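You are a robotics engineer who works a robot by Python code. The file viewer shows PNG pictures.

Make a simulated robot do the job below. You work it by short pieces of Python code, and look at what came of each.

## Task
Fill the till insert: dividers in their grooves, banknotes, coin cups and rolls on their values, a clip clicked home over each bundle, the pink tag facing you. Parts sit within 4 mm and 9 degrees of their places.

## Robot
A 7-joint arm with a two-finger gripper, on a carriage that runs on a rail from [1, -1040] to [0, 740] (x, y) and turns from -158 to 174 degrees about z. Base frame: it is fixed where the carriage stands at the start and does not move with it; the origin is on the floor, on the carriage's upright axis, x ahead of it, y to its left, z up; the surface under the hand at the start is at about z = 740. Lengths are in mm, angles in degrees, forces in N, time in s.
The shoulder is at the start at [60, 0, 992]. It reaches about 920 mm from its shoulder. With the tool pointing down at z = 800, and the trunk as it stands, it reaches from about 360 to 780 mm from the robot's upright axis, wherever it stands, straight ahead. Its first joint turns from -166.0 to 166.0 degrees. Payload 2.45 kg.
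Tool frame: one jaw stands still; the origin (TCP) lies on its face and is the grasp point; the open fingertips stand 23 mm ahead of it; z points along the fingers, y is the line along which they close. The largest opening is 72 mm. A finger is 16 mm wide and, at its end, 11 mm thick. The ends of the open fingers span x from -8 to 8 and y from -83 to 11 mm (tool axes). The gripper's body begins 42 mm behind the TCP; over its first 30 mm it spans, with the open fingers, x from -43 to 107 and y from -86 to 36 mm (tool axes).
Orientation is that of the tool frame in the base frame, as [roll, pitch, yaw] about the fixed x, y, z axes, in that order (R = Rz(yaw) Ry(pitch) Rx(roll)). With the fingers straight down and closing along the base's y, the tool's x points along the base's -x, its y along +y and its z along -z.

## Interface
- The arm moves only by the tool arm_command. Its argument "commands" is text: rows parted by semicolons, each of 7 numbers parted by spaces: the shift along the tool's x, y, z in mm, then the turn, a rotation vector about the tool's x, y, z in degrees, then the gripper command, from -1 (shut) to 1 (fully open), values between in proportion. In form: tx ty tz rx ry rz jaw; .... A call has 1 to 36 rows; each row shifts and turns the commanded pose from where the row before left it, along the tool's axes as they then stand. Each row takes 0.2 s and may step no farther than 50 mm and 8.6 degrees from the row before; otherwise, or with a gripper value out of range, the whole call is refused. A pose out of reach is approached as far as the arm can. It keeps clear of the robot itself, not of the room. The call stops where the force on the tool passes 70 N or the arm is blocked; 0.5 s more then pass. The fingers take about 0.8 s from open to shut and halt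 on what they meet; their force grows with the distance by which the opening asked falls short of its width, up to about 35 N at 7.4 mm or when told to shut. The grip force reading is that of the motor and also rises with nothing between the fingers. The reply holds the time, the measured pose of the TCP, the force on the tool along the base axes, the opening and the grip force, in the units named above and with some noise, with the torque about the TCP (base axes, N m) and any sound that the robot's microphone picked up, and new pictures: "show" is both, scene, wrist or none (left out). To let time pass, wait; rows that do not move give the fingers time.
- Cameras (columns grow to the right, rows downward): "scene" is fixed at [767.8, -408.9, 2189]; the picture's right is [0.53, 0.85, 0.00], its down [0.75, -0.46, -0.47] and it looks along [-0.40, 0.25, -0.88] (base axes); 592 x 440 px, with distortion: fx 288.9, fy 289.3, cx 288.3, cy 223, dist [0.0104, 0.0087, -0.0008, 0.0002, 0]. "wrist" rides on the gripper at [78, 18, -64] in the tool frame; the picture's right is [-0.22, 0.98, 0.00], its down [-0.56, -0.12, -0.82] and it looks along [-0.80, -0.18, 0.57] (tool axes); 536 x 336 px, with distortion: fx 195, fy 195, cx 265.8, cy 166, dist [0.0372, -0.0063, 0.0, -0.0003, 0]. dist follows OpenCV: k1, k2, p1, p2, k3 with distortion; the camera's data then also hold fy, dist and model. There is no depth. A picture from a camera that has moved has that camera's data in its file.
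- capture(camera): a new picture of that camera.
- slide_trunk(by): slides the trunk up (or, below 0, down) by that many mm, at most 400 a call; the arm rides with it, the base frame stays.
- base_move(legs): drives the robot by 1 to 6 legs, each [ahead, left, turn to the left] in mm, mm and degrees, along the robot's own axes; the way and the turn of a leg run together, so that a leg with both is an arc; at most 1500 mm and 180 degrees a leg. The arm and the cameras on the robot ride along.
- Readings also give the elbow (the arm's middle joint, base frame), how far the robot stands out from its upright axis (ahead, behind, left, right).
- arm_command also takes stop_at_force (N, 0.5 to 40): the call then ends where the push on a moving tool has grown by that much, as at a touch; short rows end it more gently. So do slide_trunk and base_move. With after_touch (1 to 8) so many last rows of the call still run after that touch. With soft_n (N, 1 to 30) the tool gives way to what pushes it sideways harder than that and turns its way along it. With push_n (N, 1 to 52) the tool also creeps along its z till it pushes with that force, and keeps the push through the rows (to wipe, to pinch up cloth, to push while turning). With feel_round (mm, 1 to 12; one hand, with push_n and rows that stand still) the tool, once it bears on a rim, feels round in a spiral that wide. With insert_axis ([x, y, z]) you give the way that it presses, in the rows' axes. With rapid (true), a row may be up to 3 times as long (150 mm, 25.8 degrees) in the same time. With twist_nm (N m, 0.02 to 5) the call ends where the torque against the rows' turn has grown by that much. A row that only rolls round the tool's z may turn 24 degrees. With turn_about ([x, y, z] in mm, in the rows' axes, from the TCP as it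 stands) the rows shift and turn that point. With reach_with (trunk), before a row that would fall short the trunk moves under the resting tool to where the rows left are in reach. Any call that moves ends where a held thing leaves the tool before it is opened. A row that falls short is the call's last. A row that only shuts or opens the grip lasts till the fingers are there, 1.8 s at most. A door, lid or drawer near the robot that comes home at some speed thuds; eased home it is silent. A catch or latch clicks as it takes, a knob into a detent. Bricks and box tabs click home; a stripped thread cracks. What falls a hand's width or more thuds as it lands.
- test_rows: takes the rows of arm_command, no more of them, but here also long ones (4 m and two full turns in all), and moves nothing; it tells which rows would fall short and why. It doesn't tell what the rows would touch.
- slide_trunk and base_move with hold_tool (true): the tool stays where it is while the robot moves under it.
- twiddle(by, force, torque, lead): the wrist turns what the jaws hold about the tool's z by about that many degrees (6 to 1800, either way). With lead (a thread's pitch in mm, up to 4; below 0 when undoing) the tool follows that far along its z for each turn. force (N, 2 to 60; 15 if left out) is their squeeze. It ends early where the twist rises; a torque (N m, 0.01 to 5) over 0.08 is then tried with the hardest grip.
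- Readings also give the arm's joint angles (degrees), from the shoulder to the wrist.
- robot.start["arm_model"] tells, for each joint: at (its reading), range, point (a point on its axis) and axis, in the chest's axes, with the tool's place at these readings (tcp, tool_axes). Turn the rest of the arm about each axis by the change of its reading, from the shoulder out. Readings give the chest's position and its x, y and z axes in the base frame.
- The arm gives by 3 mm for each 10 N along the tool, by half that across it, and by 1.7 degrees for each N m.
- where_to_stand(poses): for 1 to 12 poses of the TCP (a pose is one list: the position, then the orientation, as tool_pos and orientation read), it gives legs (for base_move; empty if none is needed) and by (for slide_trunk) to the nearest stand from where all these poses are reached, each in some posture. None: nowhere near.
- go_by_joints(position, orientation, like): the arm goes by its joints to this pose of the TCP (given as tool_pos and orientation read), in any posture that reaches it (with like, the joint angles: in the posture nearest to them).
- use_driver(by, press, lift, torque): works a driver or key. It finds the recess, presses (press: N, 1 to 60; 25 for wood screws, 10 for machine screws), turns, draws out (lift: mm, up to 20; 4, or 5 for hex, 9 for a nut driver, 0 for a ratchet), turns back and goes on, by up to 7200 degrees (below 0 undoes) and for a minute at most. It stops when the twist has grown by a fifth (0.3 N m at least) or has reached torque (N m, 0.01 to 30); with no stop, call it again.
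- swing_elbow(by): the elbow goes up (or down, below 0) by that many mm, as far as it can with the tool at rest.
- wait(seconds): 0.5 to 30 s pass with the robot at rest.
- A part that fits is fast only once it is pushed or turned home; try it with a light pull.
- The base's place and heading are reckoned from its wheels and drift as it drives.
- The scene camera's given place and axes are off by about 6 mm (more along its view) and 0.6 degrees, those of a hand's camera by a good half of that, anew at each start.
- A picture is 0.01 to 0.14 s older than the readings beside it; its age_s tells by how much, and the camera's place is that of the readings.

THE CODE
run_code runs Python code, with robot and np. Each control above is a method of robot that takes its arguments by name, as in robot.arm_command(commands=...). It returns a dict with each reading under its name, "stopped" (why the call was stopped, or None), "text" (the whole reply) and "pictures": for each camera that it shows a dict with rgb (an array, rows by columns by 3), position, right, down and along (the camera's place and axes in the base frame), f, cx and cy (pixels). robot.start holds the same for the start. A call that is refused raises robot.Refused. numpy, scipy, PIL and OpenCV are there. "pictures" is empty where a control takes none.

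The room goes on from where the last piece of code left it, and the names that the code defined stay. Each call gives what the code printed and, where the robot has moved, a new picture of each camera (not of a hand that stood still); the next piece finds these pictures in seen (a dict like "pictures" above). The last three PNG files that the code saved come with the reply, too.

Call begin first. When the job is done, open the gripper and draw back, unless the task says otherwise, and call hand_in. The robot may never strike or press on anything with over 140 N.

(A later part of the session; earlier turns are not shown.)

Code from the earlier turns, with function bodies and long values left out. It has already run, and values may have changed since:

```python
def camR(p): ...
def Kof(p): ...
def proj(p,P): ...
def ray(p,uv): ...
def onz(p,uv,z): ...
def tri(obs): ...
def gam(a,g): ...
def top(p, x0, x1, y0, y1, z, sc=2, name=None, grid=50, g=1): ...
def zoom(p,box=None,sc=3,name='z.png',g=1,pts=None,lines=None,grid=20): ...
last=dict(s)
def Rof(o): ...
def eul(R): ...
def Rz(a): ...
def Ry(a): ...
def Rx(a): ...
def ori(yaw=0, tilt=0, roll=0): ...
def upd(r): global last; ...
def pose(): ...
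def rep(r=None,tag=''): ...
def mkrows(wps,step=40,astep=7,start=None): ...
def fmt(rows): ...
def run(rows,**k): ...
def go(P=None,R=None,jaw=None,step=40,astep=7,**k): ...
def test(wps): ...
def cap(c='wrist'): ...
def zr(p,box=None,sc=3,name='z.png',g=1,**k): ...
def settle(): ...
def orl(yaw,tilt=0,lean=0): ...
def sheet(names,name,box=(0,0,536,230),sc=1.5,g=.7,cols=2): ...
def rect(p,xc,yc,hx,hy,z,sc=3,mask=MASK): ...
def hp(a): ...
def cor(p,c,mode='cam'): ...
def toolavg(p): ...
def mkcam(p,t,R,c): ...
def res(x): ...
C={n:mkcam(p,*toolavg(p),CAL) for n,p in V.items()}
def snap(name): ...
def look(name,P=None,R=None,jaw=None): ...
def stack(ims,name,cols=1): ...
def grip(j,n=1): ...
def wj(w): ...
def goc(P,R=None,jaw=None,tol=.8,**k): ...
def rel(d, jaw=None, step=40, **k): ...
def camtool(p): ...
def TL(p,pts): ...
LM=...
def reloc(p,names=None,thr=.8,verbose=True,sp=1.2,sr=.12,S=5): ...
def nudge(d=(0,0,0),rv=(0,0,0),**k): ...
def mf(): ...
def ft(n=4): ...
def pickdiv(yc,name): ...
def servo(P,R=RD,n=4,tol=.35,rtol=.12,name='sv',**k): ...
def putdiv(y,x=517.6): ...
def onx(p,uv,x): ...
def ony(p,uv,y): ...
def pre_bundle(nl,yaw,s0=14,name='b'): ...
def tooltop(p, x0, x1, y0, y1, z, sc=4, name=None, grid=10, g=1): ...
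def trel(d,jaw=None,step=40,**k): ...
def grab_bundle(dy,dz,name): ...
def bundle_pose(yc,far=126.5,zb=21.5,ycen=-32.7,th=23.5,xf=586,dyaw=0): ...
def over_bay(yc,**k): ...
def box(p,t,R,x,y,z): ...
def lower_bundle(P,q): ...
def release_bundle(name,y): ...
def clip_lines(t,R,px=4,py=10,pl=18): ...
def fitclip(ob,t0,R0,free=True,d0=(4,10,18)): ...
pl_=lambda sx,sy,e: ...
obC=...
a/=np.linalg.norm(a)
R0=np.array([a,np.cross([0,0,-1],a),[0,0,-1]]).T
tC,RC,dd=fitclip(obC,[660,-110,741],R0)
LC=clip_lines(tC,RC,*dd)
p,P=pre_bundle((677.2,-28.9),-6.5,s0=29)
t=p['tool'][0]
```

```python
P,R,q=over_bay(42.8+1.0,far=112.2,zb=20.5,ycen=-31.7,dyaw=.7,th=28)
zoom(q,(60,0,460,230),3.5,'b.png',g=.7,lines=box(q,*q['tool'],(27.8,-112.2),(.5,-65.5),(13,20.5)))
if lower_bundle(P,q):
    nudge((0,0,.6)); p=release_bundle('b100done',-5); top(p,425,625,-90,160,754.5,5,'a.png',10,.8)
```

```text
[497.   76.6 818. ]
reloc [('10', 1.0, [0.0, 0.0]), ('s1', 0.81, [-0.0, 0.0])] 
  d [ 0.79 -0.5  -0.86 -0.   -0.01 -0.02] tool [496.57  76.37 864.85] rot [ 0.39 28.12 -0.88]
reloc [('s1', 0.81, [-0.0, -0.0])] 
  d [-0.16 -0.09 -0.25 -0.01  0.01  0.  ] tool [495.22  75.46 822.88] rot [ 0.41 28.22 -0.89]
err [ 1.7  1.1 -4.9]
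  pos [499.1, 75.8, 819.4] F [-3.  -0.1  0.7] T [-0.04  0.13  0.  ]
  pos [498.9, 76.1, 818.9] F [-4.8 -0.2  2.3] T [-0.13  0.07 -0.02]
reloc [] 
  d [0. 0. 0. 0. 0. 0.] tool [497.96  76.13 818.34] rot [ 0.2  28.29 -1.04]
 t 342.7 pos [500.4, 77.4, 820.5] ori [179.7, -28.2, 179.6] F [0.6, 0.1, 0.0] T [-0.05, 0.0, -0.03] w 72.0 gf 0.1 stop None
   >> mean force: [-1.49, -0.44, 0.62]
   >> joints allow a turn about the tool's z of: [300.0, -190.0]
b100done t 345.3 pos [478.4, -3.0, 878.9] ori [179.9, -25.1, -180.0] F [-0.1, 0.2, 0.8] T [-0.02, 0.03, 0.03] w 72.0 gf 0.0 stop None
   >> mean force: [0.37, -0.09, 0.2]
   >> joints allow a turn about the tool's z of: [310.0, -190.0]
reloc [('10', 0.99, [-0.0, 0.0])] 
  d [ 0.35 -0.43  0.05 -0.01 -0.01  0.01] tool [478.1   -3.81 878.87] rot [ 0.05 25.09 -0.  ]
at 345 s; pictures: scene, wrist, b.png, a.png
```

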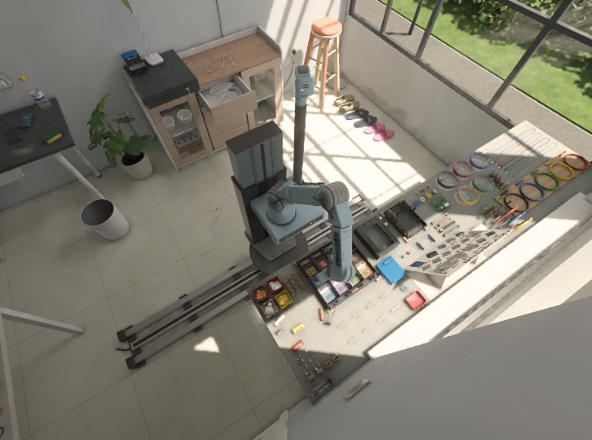

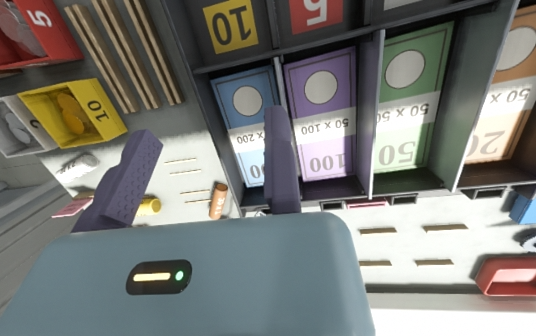

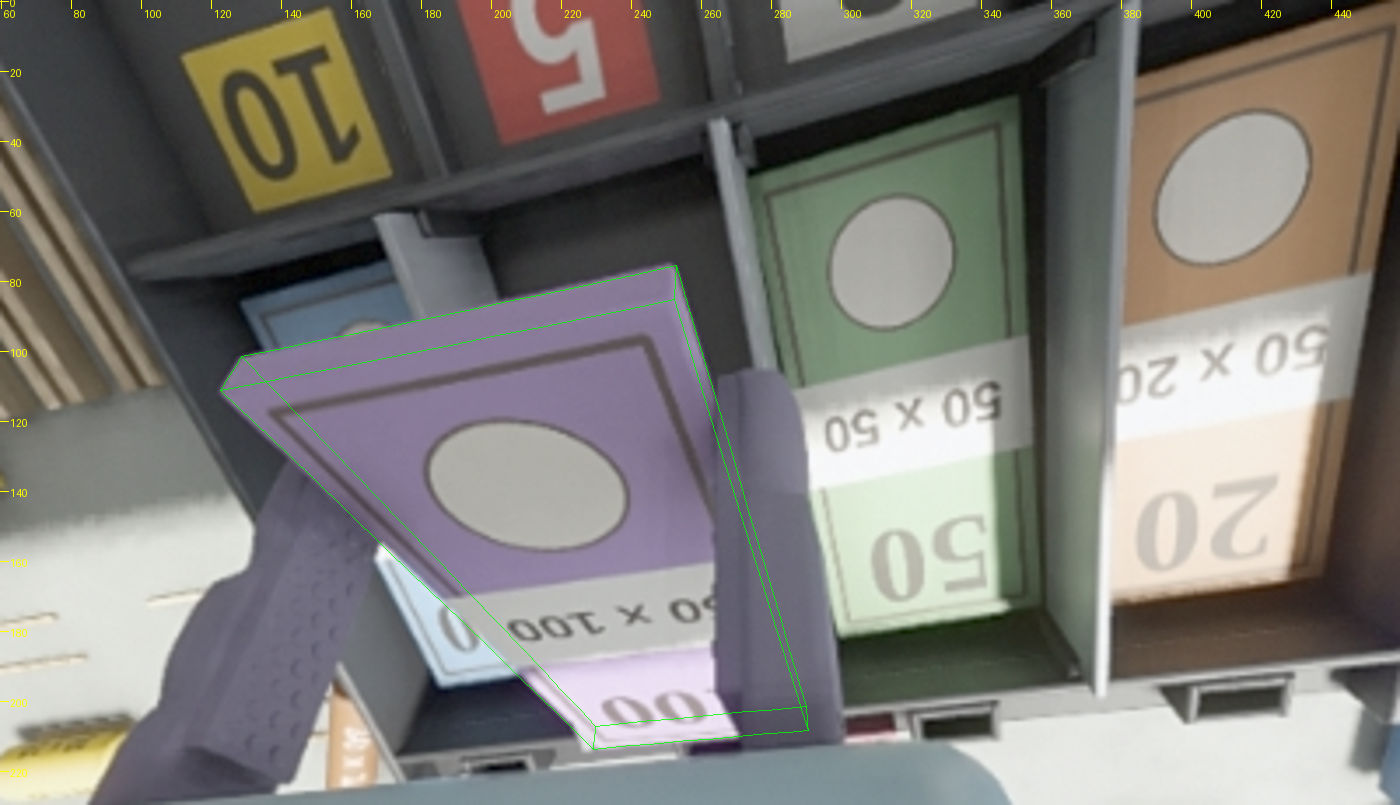

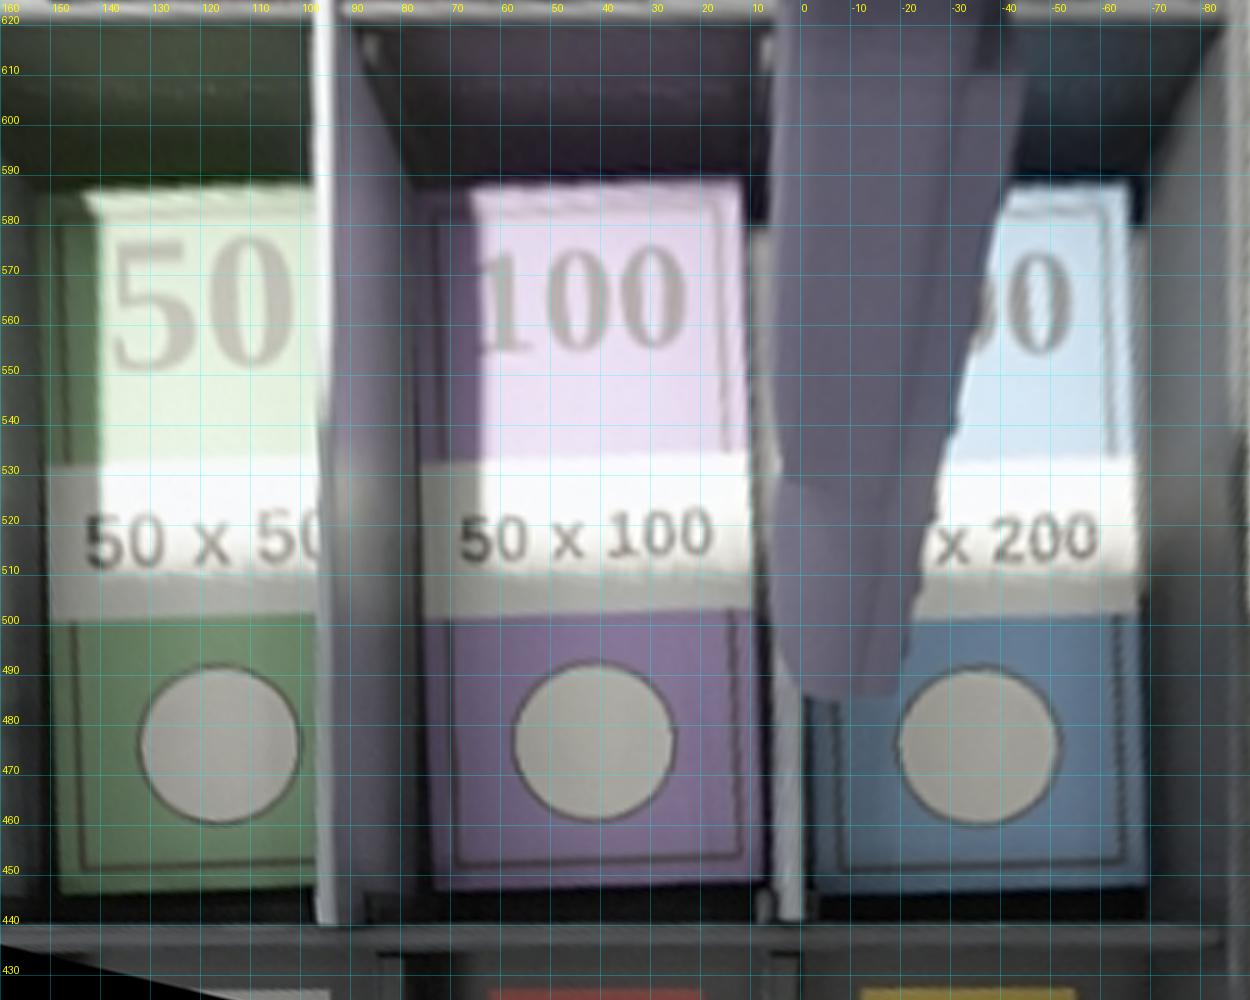

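```python
for k in ['20','50','100','200','100b','200b']: LM.pop(k)
for n,P in (('f1',[385,-20,850]),('f2',[385,130,850])):
    C[n]=reloc(look(n,P,ori(0,38)))
go([420,80,880],ori(-45,20))
C['f3']=reloc(look('f3',[385,130,850],ori(-90,30)))
C['f4']=reloc(look('f4',[385,0,850],ori(-90,30)))
stack([zoom(C[n],(130,0,536,215),2,None,g=.5) for n in ['f1','f2','f3','f4']],'a.png',2)
stack([top(C[n],315,450,-90,250,747,3,None,10,.5) for n in ['f1','f2','f3','f4']],'b.png',1)
```

```text
f1 t 346.9 pos [384.5, -22.2, 850.3] ori [-179.8, -37.7, 179.7] F [0.3, -0.1, -0.3] T [-0.04, 0.05, 0.0] w 72.0 gf 0.1 stop None
   >> mean force: [-0.17, -0.07, -0.01]
   >> joints allow a turn about the tool's z of: [330.0, -190.0]
reloc [('2', 0.99, [0.1, -0.0]), ('5', 0.99, [0.0, 0.0]), ('R2', 0.98, [-0.0, -0.0]), ('R5', 0.93, [-0.0, 0.1])] 
  d [ 0.47  0.32  0.39  0.02 -0.01  0.03] tool [383.98 -21.96 849.28] rot [-0.07 37.68 -0.06]
f2 t 348.7 pos [385.6, 129.2, 847.7] ori [-180.0, -38.1, -180.0] F [-0.3, -0.5, -0.3] T [0.02, -0.01, -0.01] w 72.0 gf 0.0 stop None
   >> mean force: [-0.08, 0.05, -0.13]
   >> joints allow a turn about the tool's z of: [300.0, -210.0]
reloc [('1', 0.99, [-0.0, 0.1]), ('5', 0.99, [0.0, 0.0]), ('R1', 0.95, [0.0, -0.1]), ('R2', 0.98, [-0.0, -0.1]), ('R5', 0.94, [-0.0, 0.1]), ('R10', 0.97, [0.0, 0.0])] 
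  d [0.17 0.46 0.55 0.01 0.   0.02] tool [386.44 129.41 847.49] rot [ 0.02 38.12  0.05]
f3 t 353.0 pos [384.1, 131.0, 850.6] ori [179.7, -30.0, 90.3] F [1.1, 0.2, -0.4] T [-0.01, -0.02, -0.01] w 72.0 gf 0.0 stop None
   >> mean force: [-0.09, 0.03, -0.01]
   >> joints allow a turn about the tool's z of: [180.0, -180.0]
reloc [('R1', 0.94, [-0.0, -0.0]), ('R2', 0.97, [0.0, -0.0])] 
  d [ 0.27  0.2  -0.04  0.   -0.    0.  ] tool [383.56 131.61 849.88] rot [ 23.62  23.36 -87.48]
f4 t 354.9 pos [386.6, -2.2, 849.8] ori [-179.9, -30.3, 90.1] F [-0.4, 0.7, -0.4] T [0.03, 0.03, 0.0] w 72.0 gf 0.1 stop None
   >> mean force: [-0.16, 0.07, -0.34]
   >> joints allow a turn about the tool's z of: [250.0, -300.0]
reloc [('5', 0.99, [-0.1, -0.1]), ('R5', 0.95, [0.1, 0.0])] 
  d [-0.07  0.43 -0.29  0.01 -0.    0.01] tool [385.57  -0.91 848.94] rot [ 23.59  23.88 -87.52]
at 355 s; pictures: scene, wrist, a.png, b.png
```

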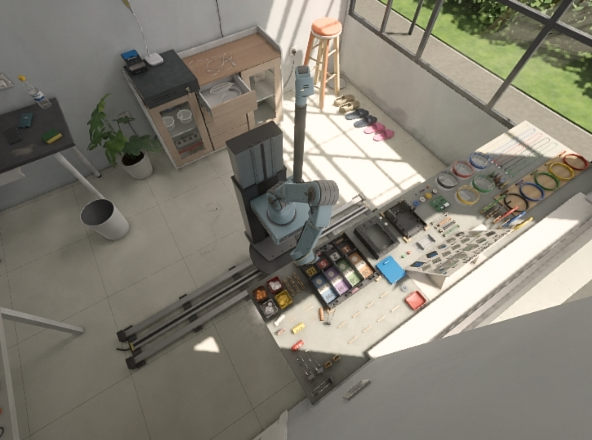

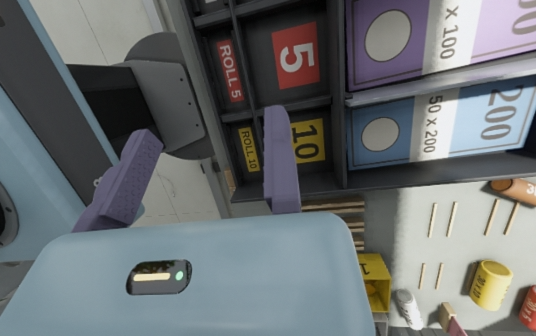

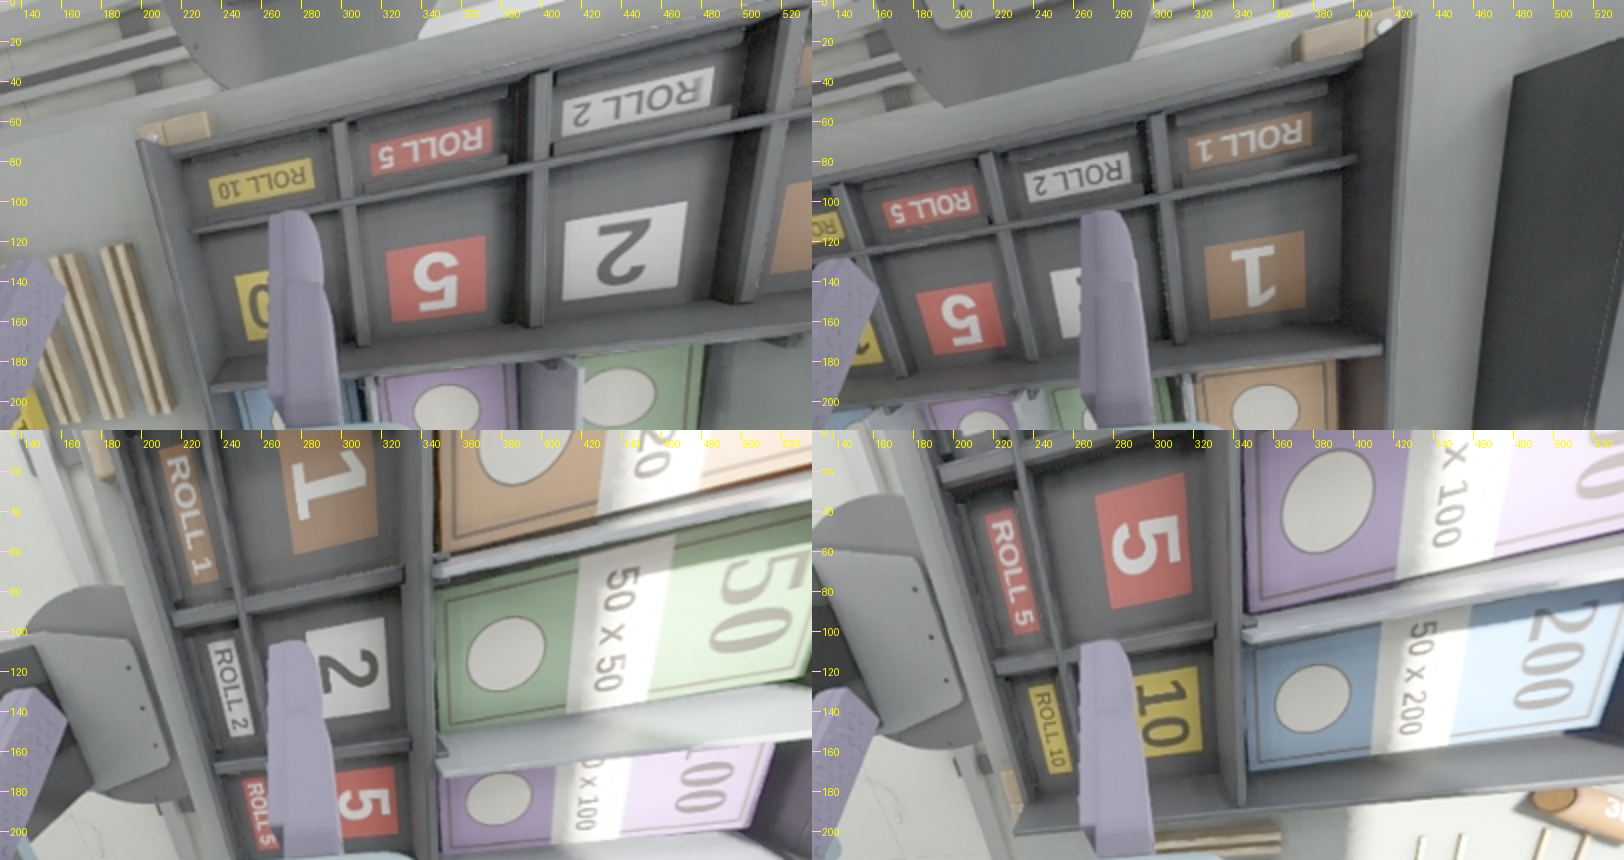

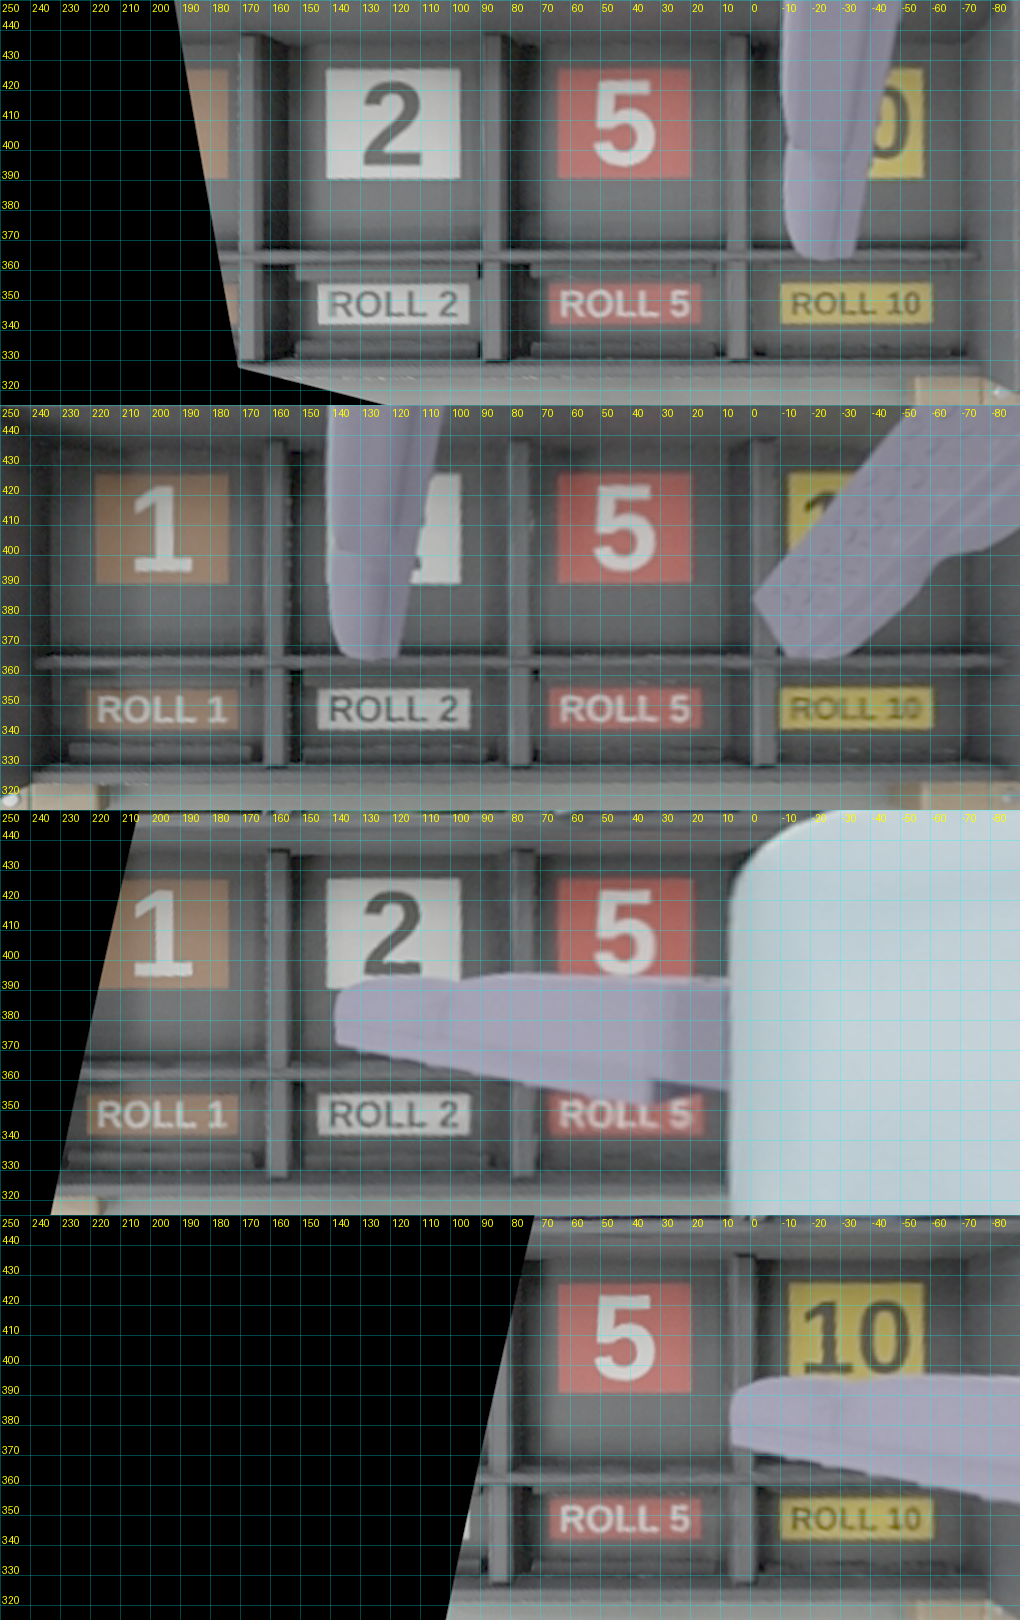

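```python
stack([top(C[n],315,450,-85,245,757.5,4,None,10,.45) for n in ['f1','f2','f3']],'b.png',1)
stack([top(C[n],320,375,80,240,749,8,None,5,.4) for n in ['f1','f2','f3']],'a.png',1)
```

```text
at 355 s; pictures: b.png, a.png
```

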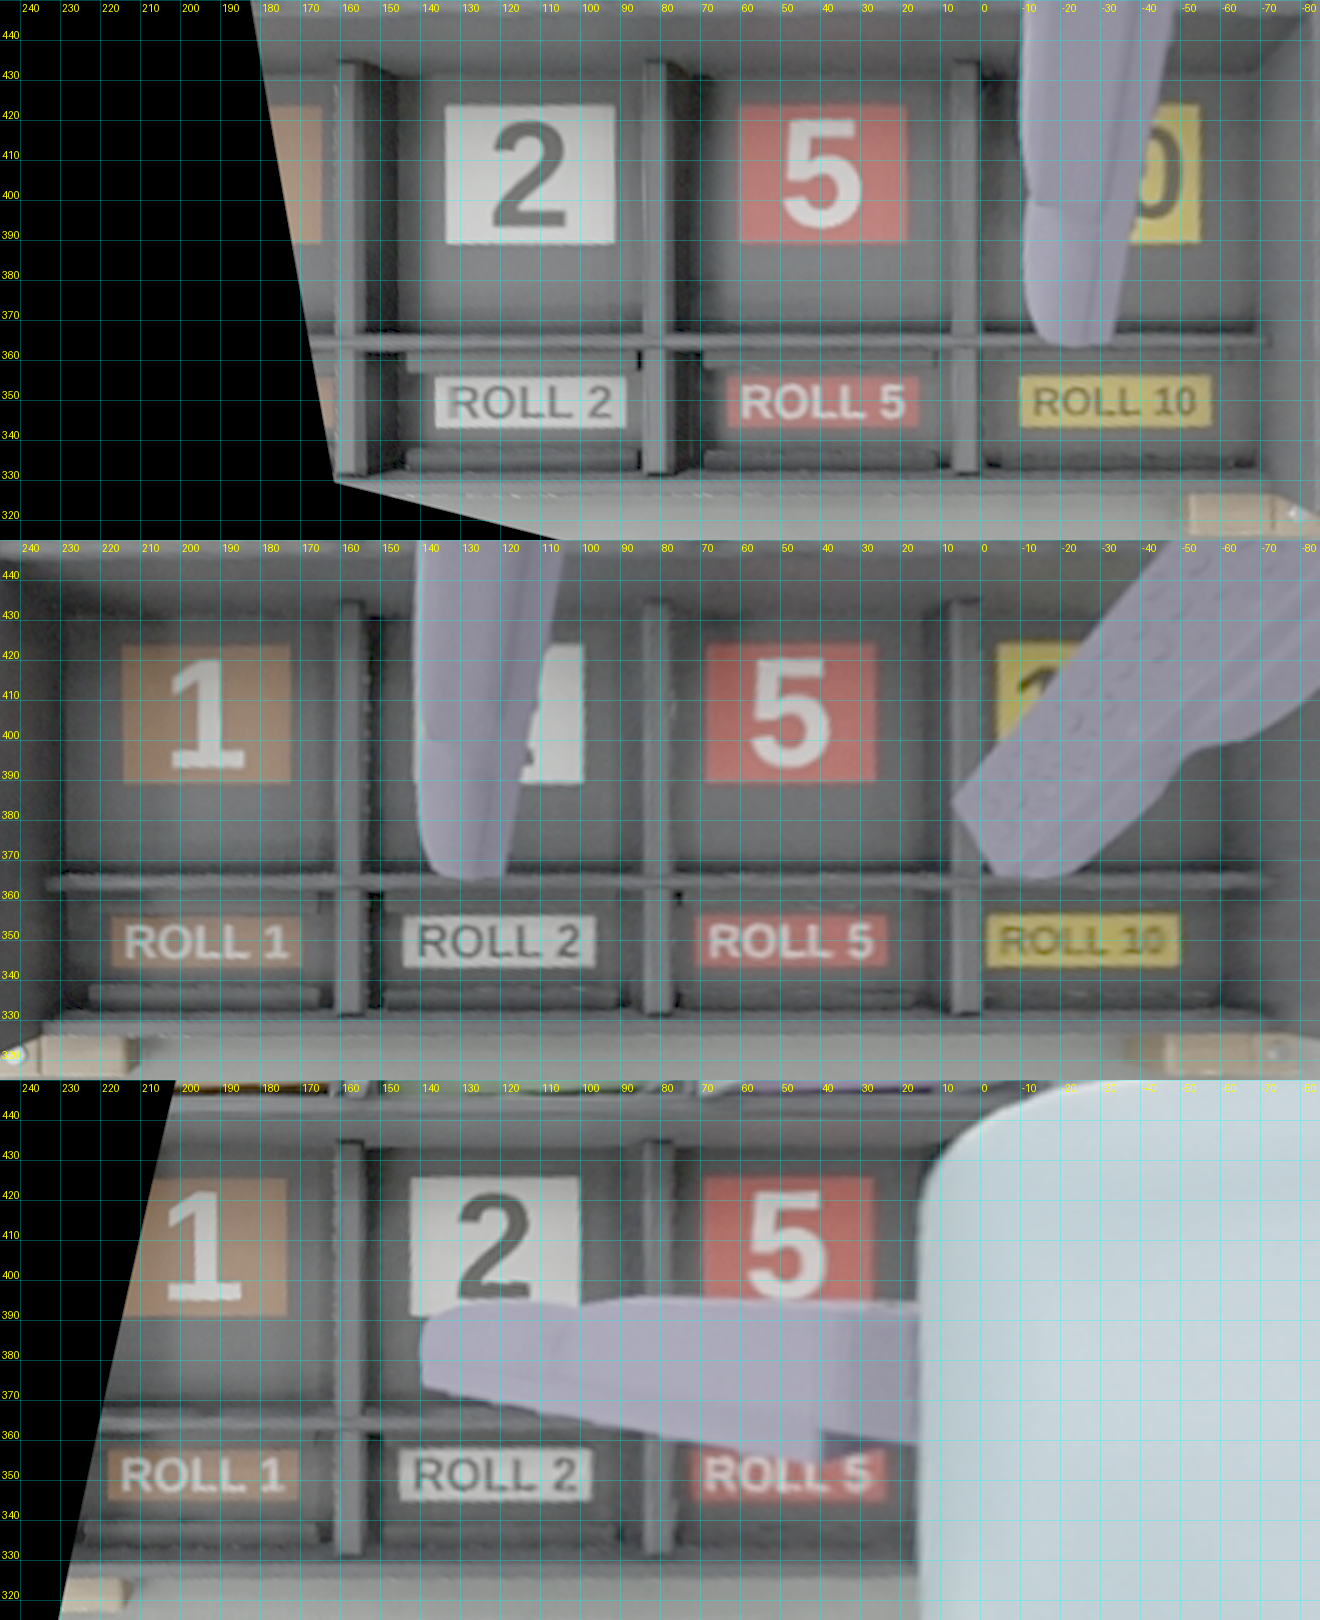

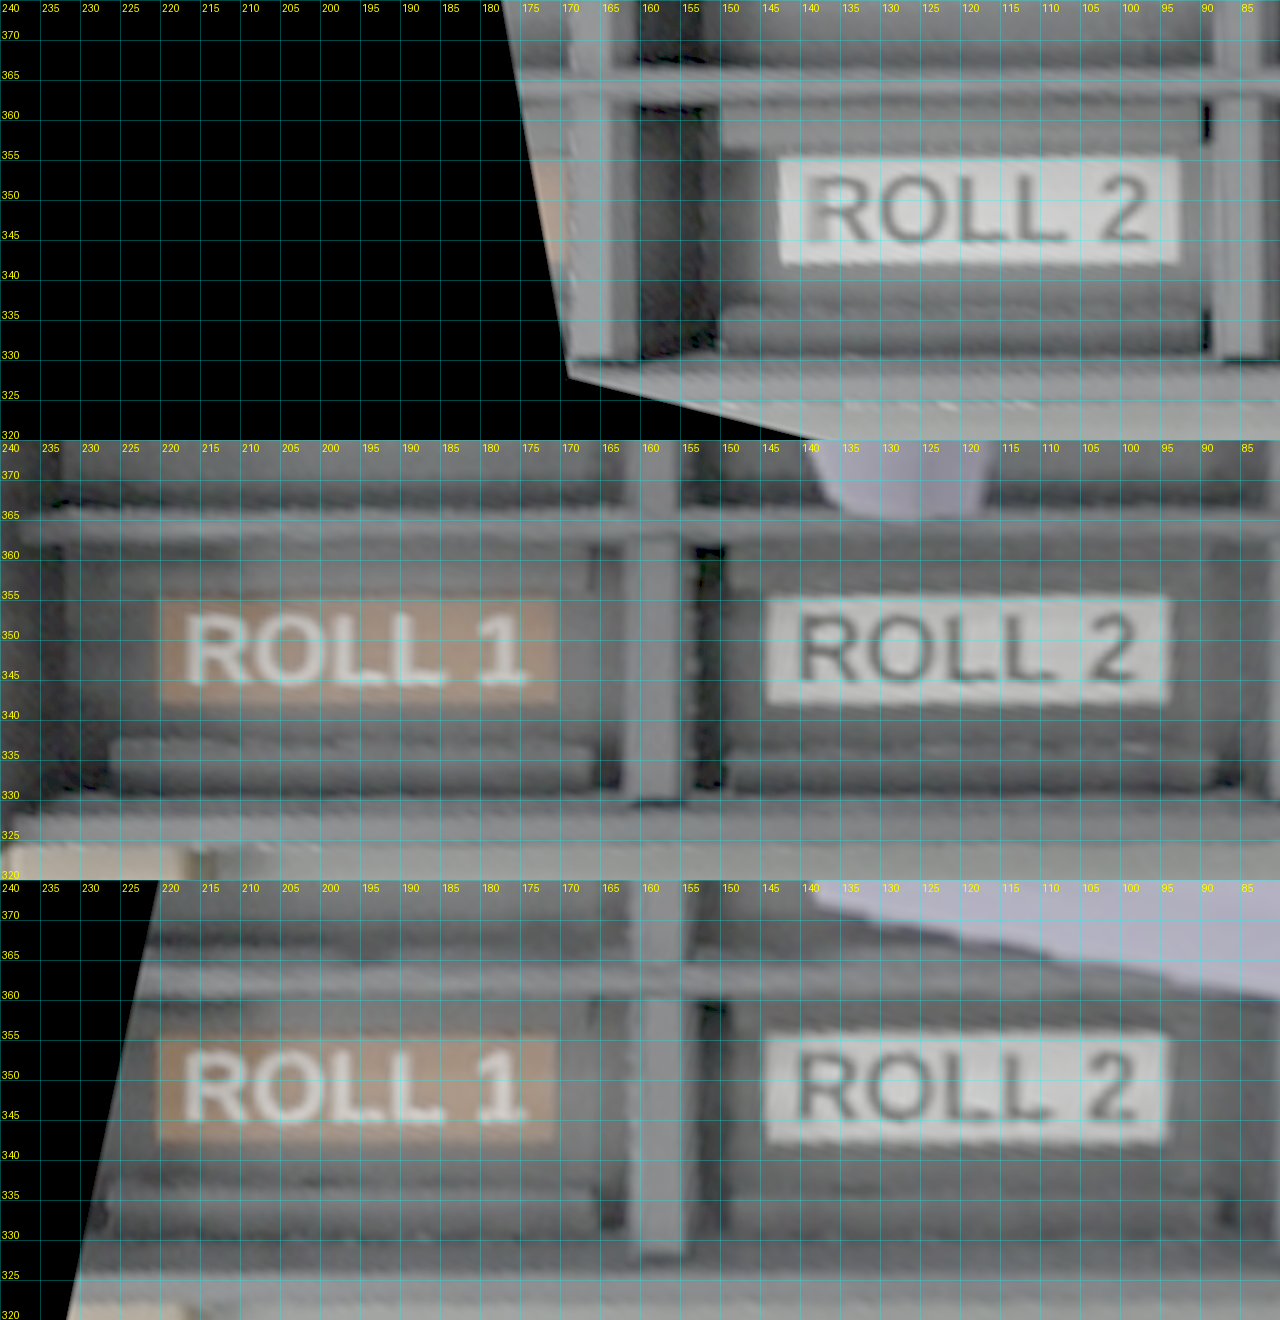

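```python
Rm=ori(-90,0)
for P in ([345,-233,782],[345,-316,782],[428,-234,782],[428,-316,782],[373,-34,789],[373,43,789],[373,119,789],[373,196,789],[357,-34,786],[357,43,786],[357,119,786],[357,196,786]):
    print(P,test([([P[0],P[1],860],Rm),(P,Rm)]))
print(last['joint angles'],last['stands out'])
```

```text
[345, -233, 782] every row is in reach
[345, -316, 782] every row is in reach
[428, -234, 782] every row is in reach
[428, -316, 782] every row is in reach
[373, -34, 789] every row is in reach
[373, 43, 789] every row is in reach
[373, 119, 789] every row is in reach
[373, 196, 789] every row is in reach
[357, -34, 786] every row is in reach
[357, 43, 786] every row is in reach
[357, 119, 786] every row is in reach
[357, 196, 786] every row is in reach
[-11.5, 35.7, -33.5, 138.3, 53.6, 60.3, -9.7] [442.0, 228.0, 950.0, 1250.0]
at 355 s; pictures: scene, wrist
```

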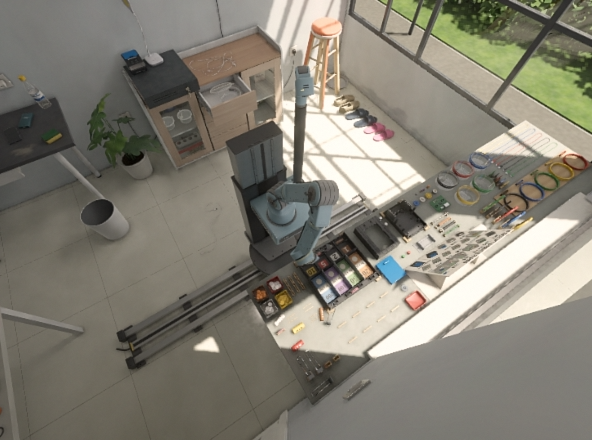

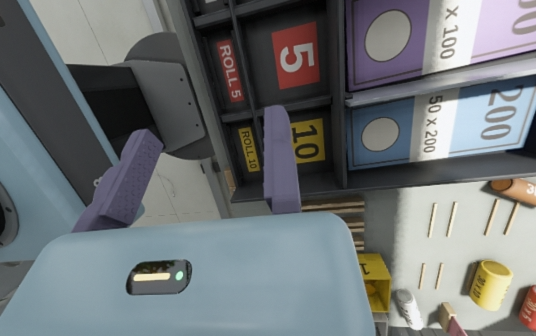

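```python
def pre_cup(xw,y,yaw,name='cp'):
    R=ori(-90+yaw,0); p0,_=pose(); go([p0[0],p0[1],max(p0[2],850)],None if abs(last['orientation'][1])<5 else R)
    go([xw+6,y,850],R,jaw=wj(14)); go([xw+6,y,803],R); settle(); p=snap(name); t=p['tool'][0]; print(np.round(t,1))
    tooltop(p,-55,55,-30,85,t[2]-774,7,'a.png',5,.7); return p
p=pre_cup(339.3,-232.8,-2.3)
```

```text
[ 344.8 -231.7  802.2]
at 359 s; pictures: scene, wrist, a.png
```

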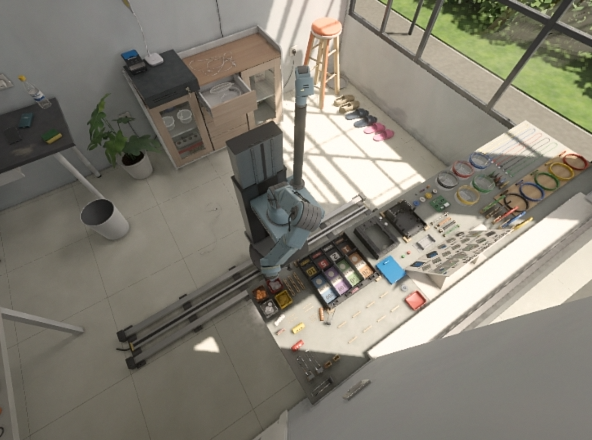

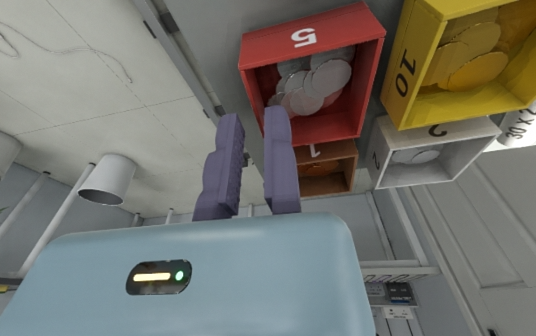

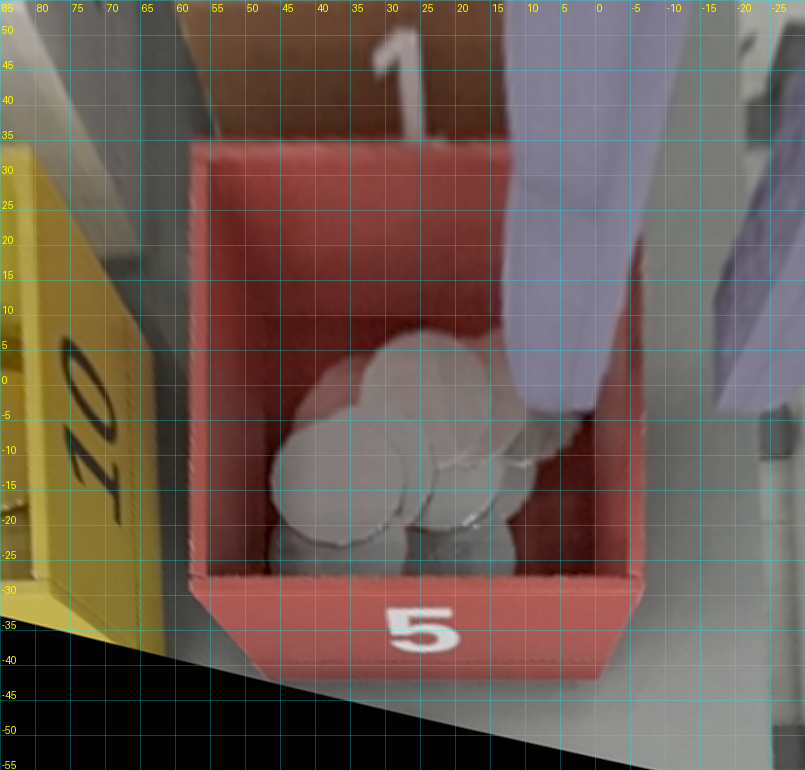

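```python
def grab_cup(dX,dy,name):
    z=C['cp']['tool'][0][2]
    trel([-dX,0,0]); r=trel([0,0,z-783],step=3,stop_at_force=3.5)
    if r['stopped']: return None
    trel([0,dy,0]); grip(-1); ft(1); p=snap(name+'g'); zg=p['tool'][0][2]; print('grip z',zg,'w',last['gripper_width'])
    rel([0,0,10],step=3); rel([0,0,55],step=15); ft(2); p2=snap(name+'h')
    stack([tooltop(q,-50,45,-15,75,zg-774.7,7,None,5,.7) for q in (p,p2)],'a.png',2); return zg
zg=grab_cup(1.7,-4.0,'c5')
```

```text
pos [340.4, -233.7, 785.1] F [-0.5  0.2 -0.1] T [0.   0.02 0.01]
grip z 783.0932372427511 w 2.4
  pos [341.8, -235.2, 849.0] F [-0.   0.1 -1.5] T [0.01  0.015 0.005]
at 367 s; pictures: scene, wrist, a.png
```

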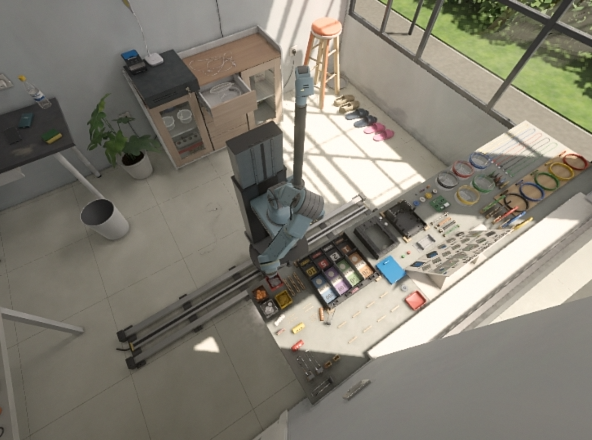

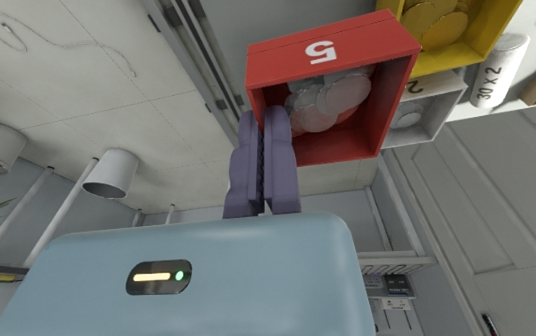

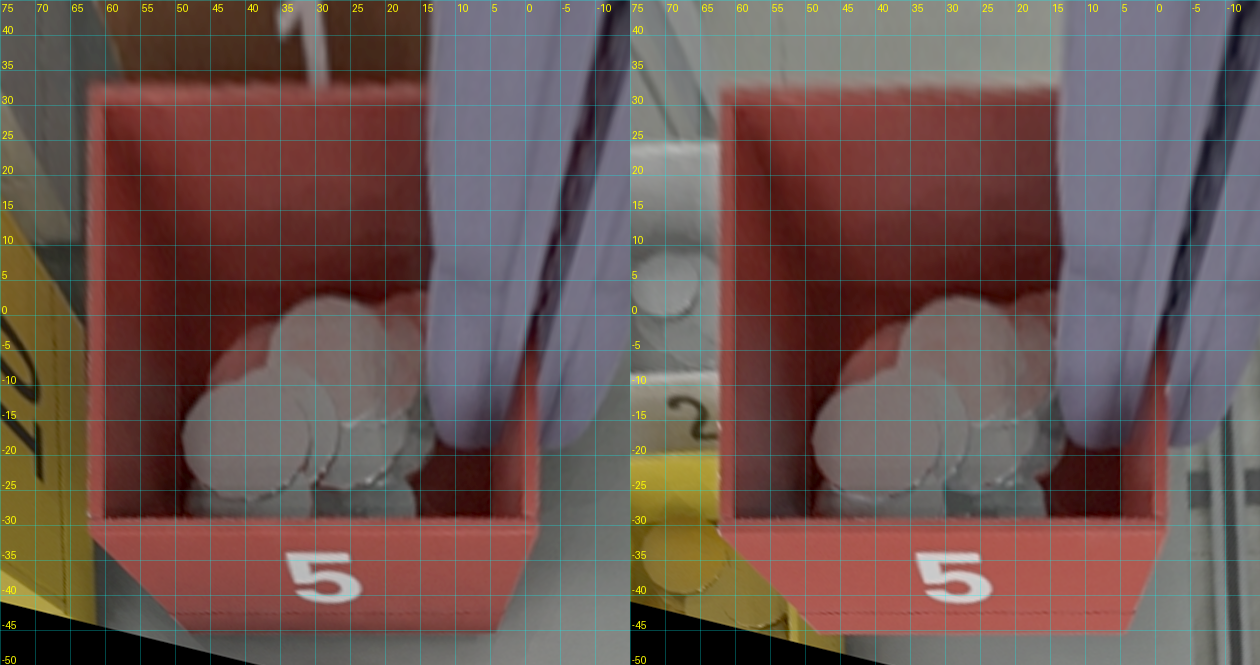

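```python
def over_cup(yc,cX,cy,zg):
    P=np.array([401.7-cy,yc+cX,zg+7.2]); p0,_=pose()
    go([P[0],p0[1],852],Rm,step=20); go([P[0],P[1],852],Rm,step=25); go(P+[0,0,42],Rm,step=20); settle(); q=reloc(snap('sv')); print('err',np.round(P+[0,0,42]-q['tool'][0],1)); return P,q
P,q=over_cup(42.8,.7,30.4,zg)
top(q,320,460,-90,90,757.5,5,'a.png',10,.5)
```

```text
reloc [('R5', 0.86, [0.0, -0.0])] 
  d [ 0.78  0.07 -0.22  0.   -0.01  0.  ] tool [371.32  45.31 832.32] rot [  0.07  -0.01 -90.  ]
err [-0.  -1.8 -0. ]
at 372 s; pictures: scene, wrist, a.png
```

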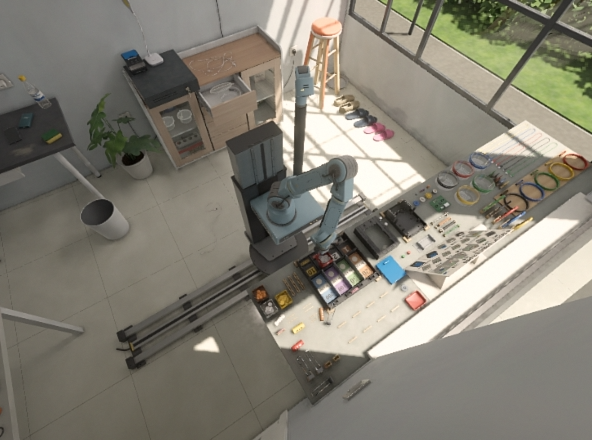

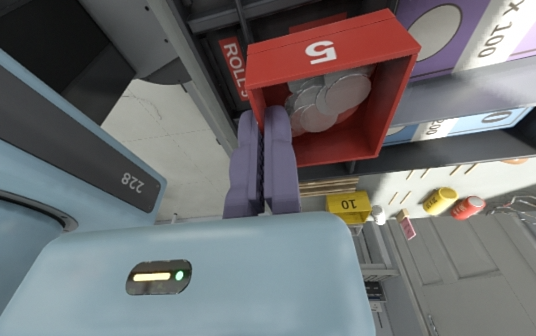

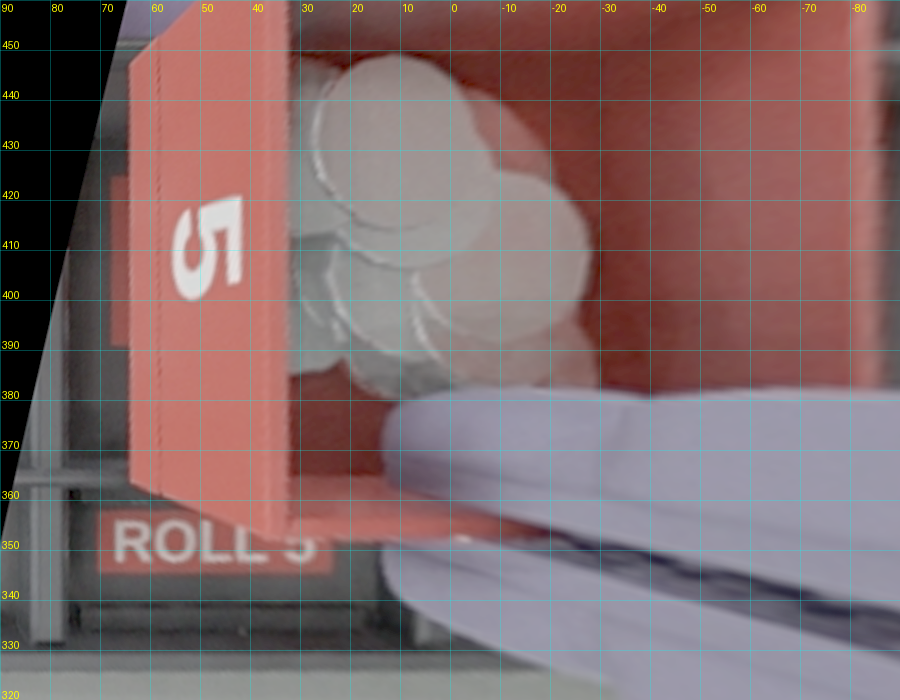

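```python
print(tri([(q,(166,179)),(C['f4'],(143,210))]), onz(q,(166,179),800),onz(q,(166,179),760))
def lower_cup(P,q):
    e=P-q['tool'][0]; rel([e[0],e[1],-3]); r=rel([0,0,e[2]+3+6],step=4,stop_at_force=4)
    if r['stopped']: ft(1); return False
    r=rel([0,0,-10],step=1.5,stop_at_force=4); ft(1); q=reloc(snap('sv'))
    return abs(q['tool'][0][2]-P[2])<3
def release_cup():
    grip(wj(9)); trel([0,2.5,0]); rel([0,0,25],step=10); rel([0,0,40])
if lower_cup(P,q):
    release_cup(); q=reloc(look('c5done',[385,60,860],ori(-90,25))); top(q,320,460,-90,130,782,5,'a.png',10,.6)
```

```text
(array([ 173.67993357, -106.44436565,  735.66656222]), [[-0.6, 0.4], [0.8, -0.2]]) [260.23204139 -15.58582742 800.        ] [207.42486581 -71.61772389 760.        ]
STOPPED stopped in row 6: the force on the tool changed by as much as was asked; the commanded pose now lies on the row's line, as far along as the tool got
  pos [372.9, 41.9, 791.8] F [0.3 0.2 0.4] T [-0.05  0.03  0.03]
reloc [('R5', 0.87, [-0.0, -0.0])] 
  d [-0.14  0.25 -0.12  0.    0.   -0.  ] tool [372.13  41.66 790.84] rot [  0.03  -0.06 -89.96]
c5done t 381.6 pos [384.6, 61.5, 861.7] ori [179.5, -24.8, 90.0] F [0.7, 1.0, 0.1] T [-0.01, -0.02, 0.03] w 7.8 gf 0.1 stop None
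   >> mean force: [-0.06, -0.48, -0.29]
   >> joints allow a turn about the tool's z of: [240.0, -320.0]
reloc [('2', 0.99, [-0.0, -0.1]), ('R2', 0.97, [0.0, 0.1])] 
  d [ 0.16 -0.05 -0.05 -0.   -0.    0.02] tool [384.28  61.14 860.93] rot [ 19.88  19.12 -88.5 ]
at 382 s; pictures: scene, wrist, a.png
```

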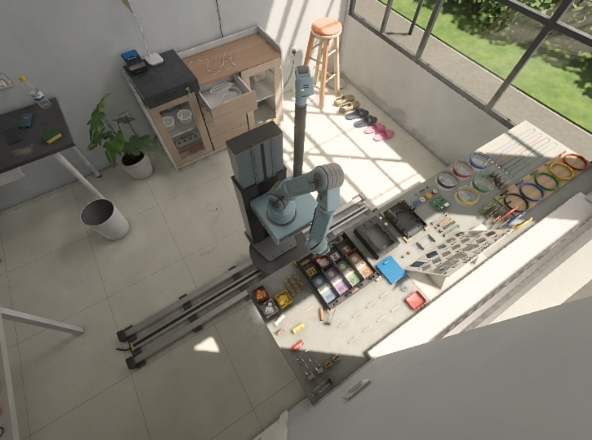

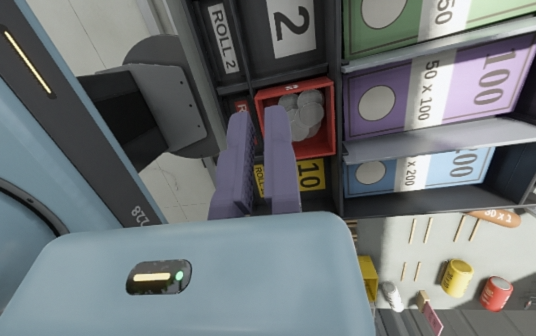

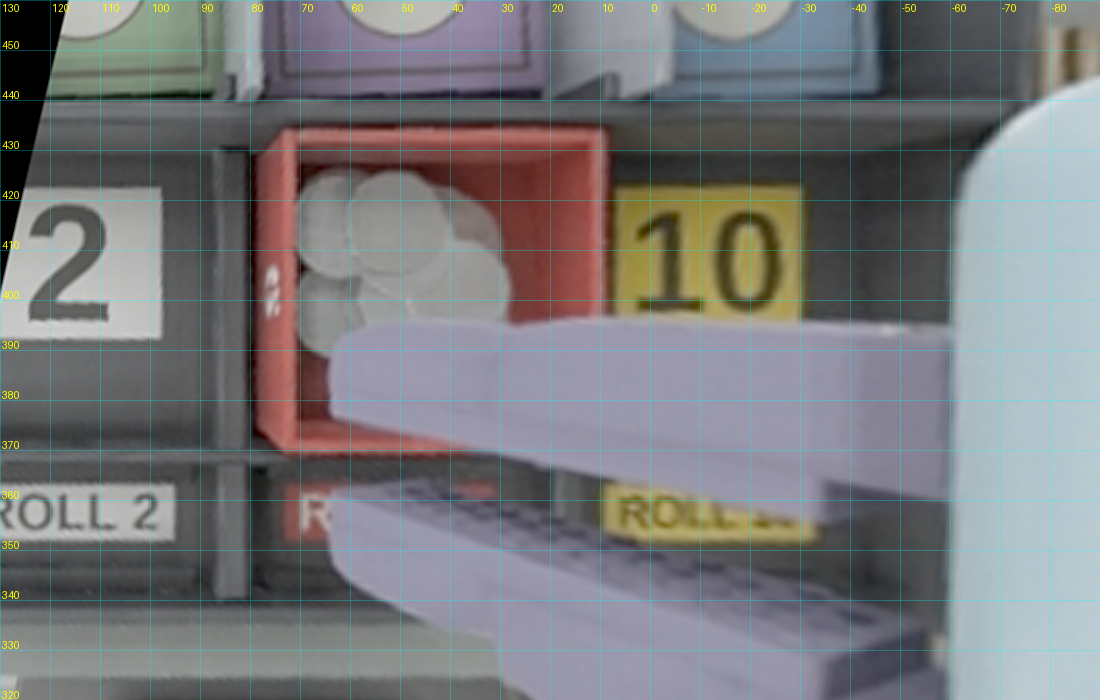

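```python
p=pre_cup(338.8,-317.5,-.3)
```

```text
[ 344.  -318.   801.2]
at 387 s; pictures: scene, wrist, a.png
```

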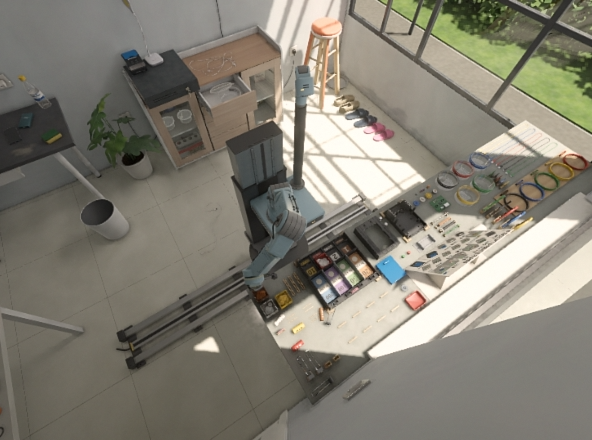

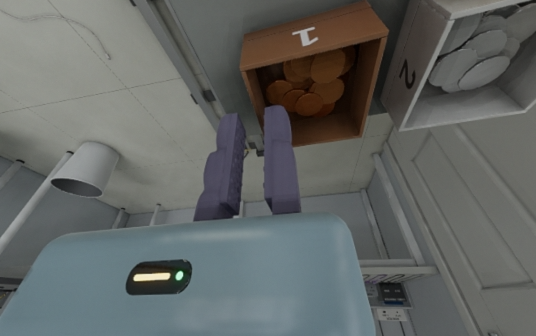

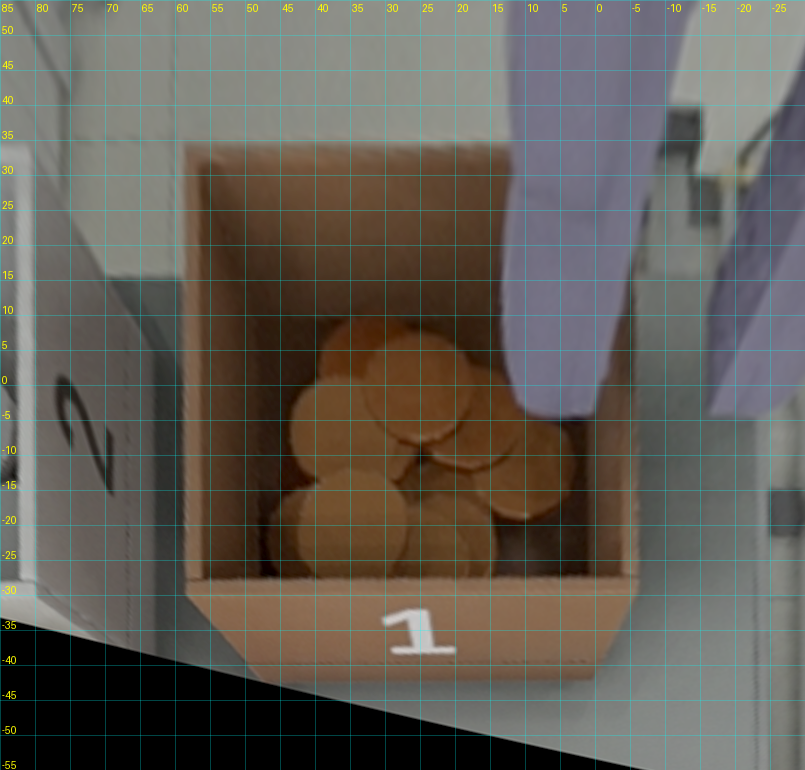

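```python
zg=grab_cup(1.5,-3.4,'c1')
if zg:
    P,q=over_cup(195.8,.7,30.4,zg)
```

```text
pos [341.7, -320.9, 785.9] F [-0.4  0.5 -0.2] T [-0.04 -0.03  0.01]
grip z 784.1639287891664 w 2.4
  pos [342.6, -320.4, 851.3] F [ 0.1  0.2 -0.8] T [0.005 0.01  0.   ]
reloc [('R1', 0.86, [-0.0, -0.0])] 
  d [-0.6   1.08 -0.27  0.01  0.01 -0.  ] tool [371.76 196.43 831.59] rot [ -0.14  -0.23 -89.93]
err [-0.5  0.1  1.8]
at 401 s; pictures: scene, wrist, a.png
```

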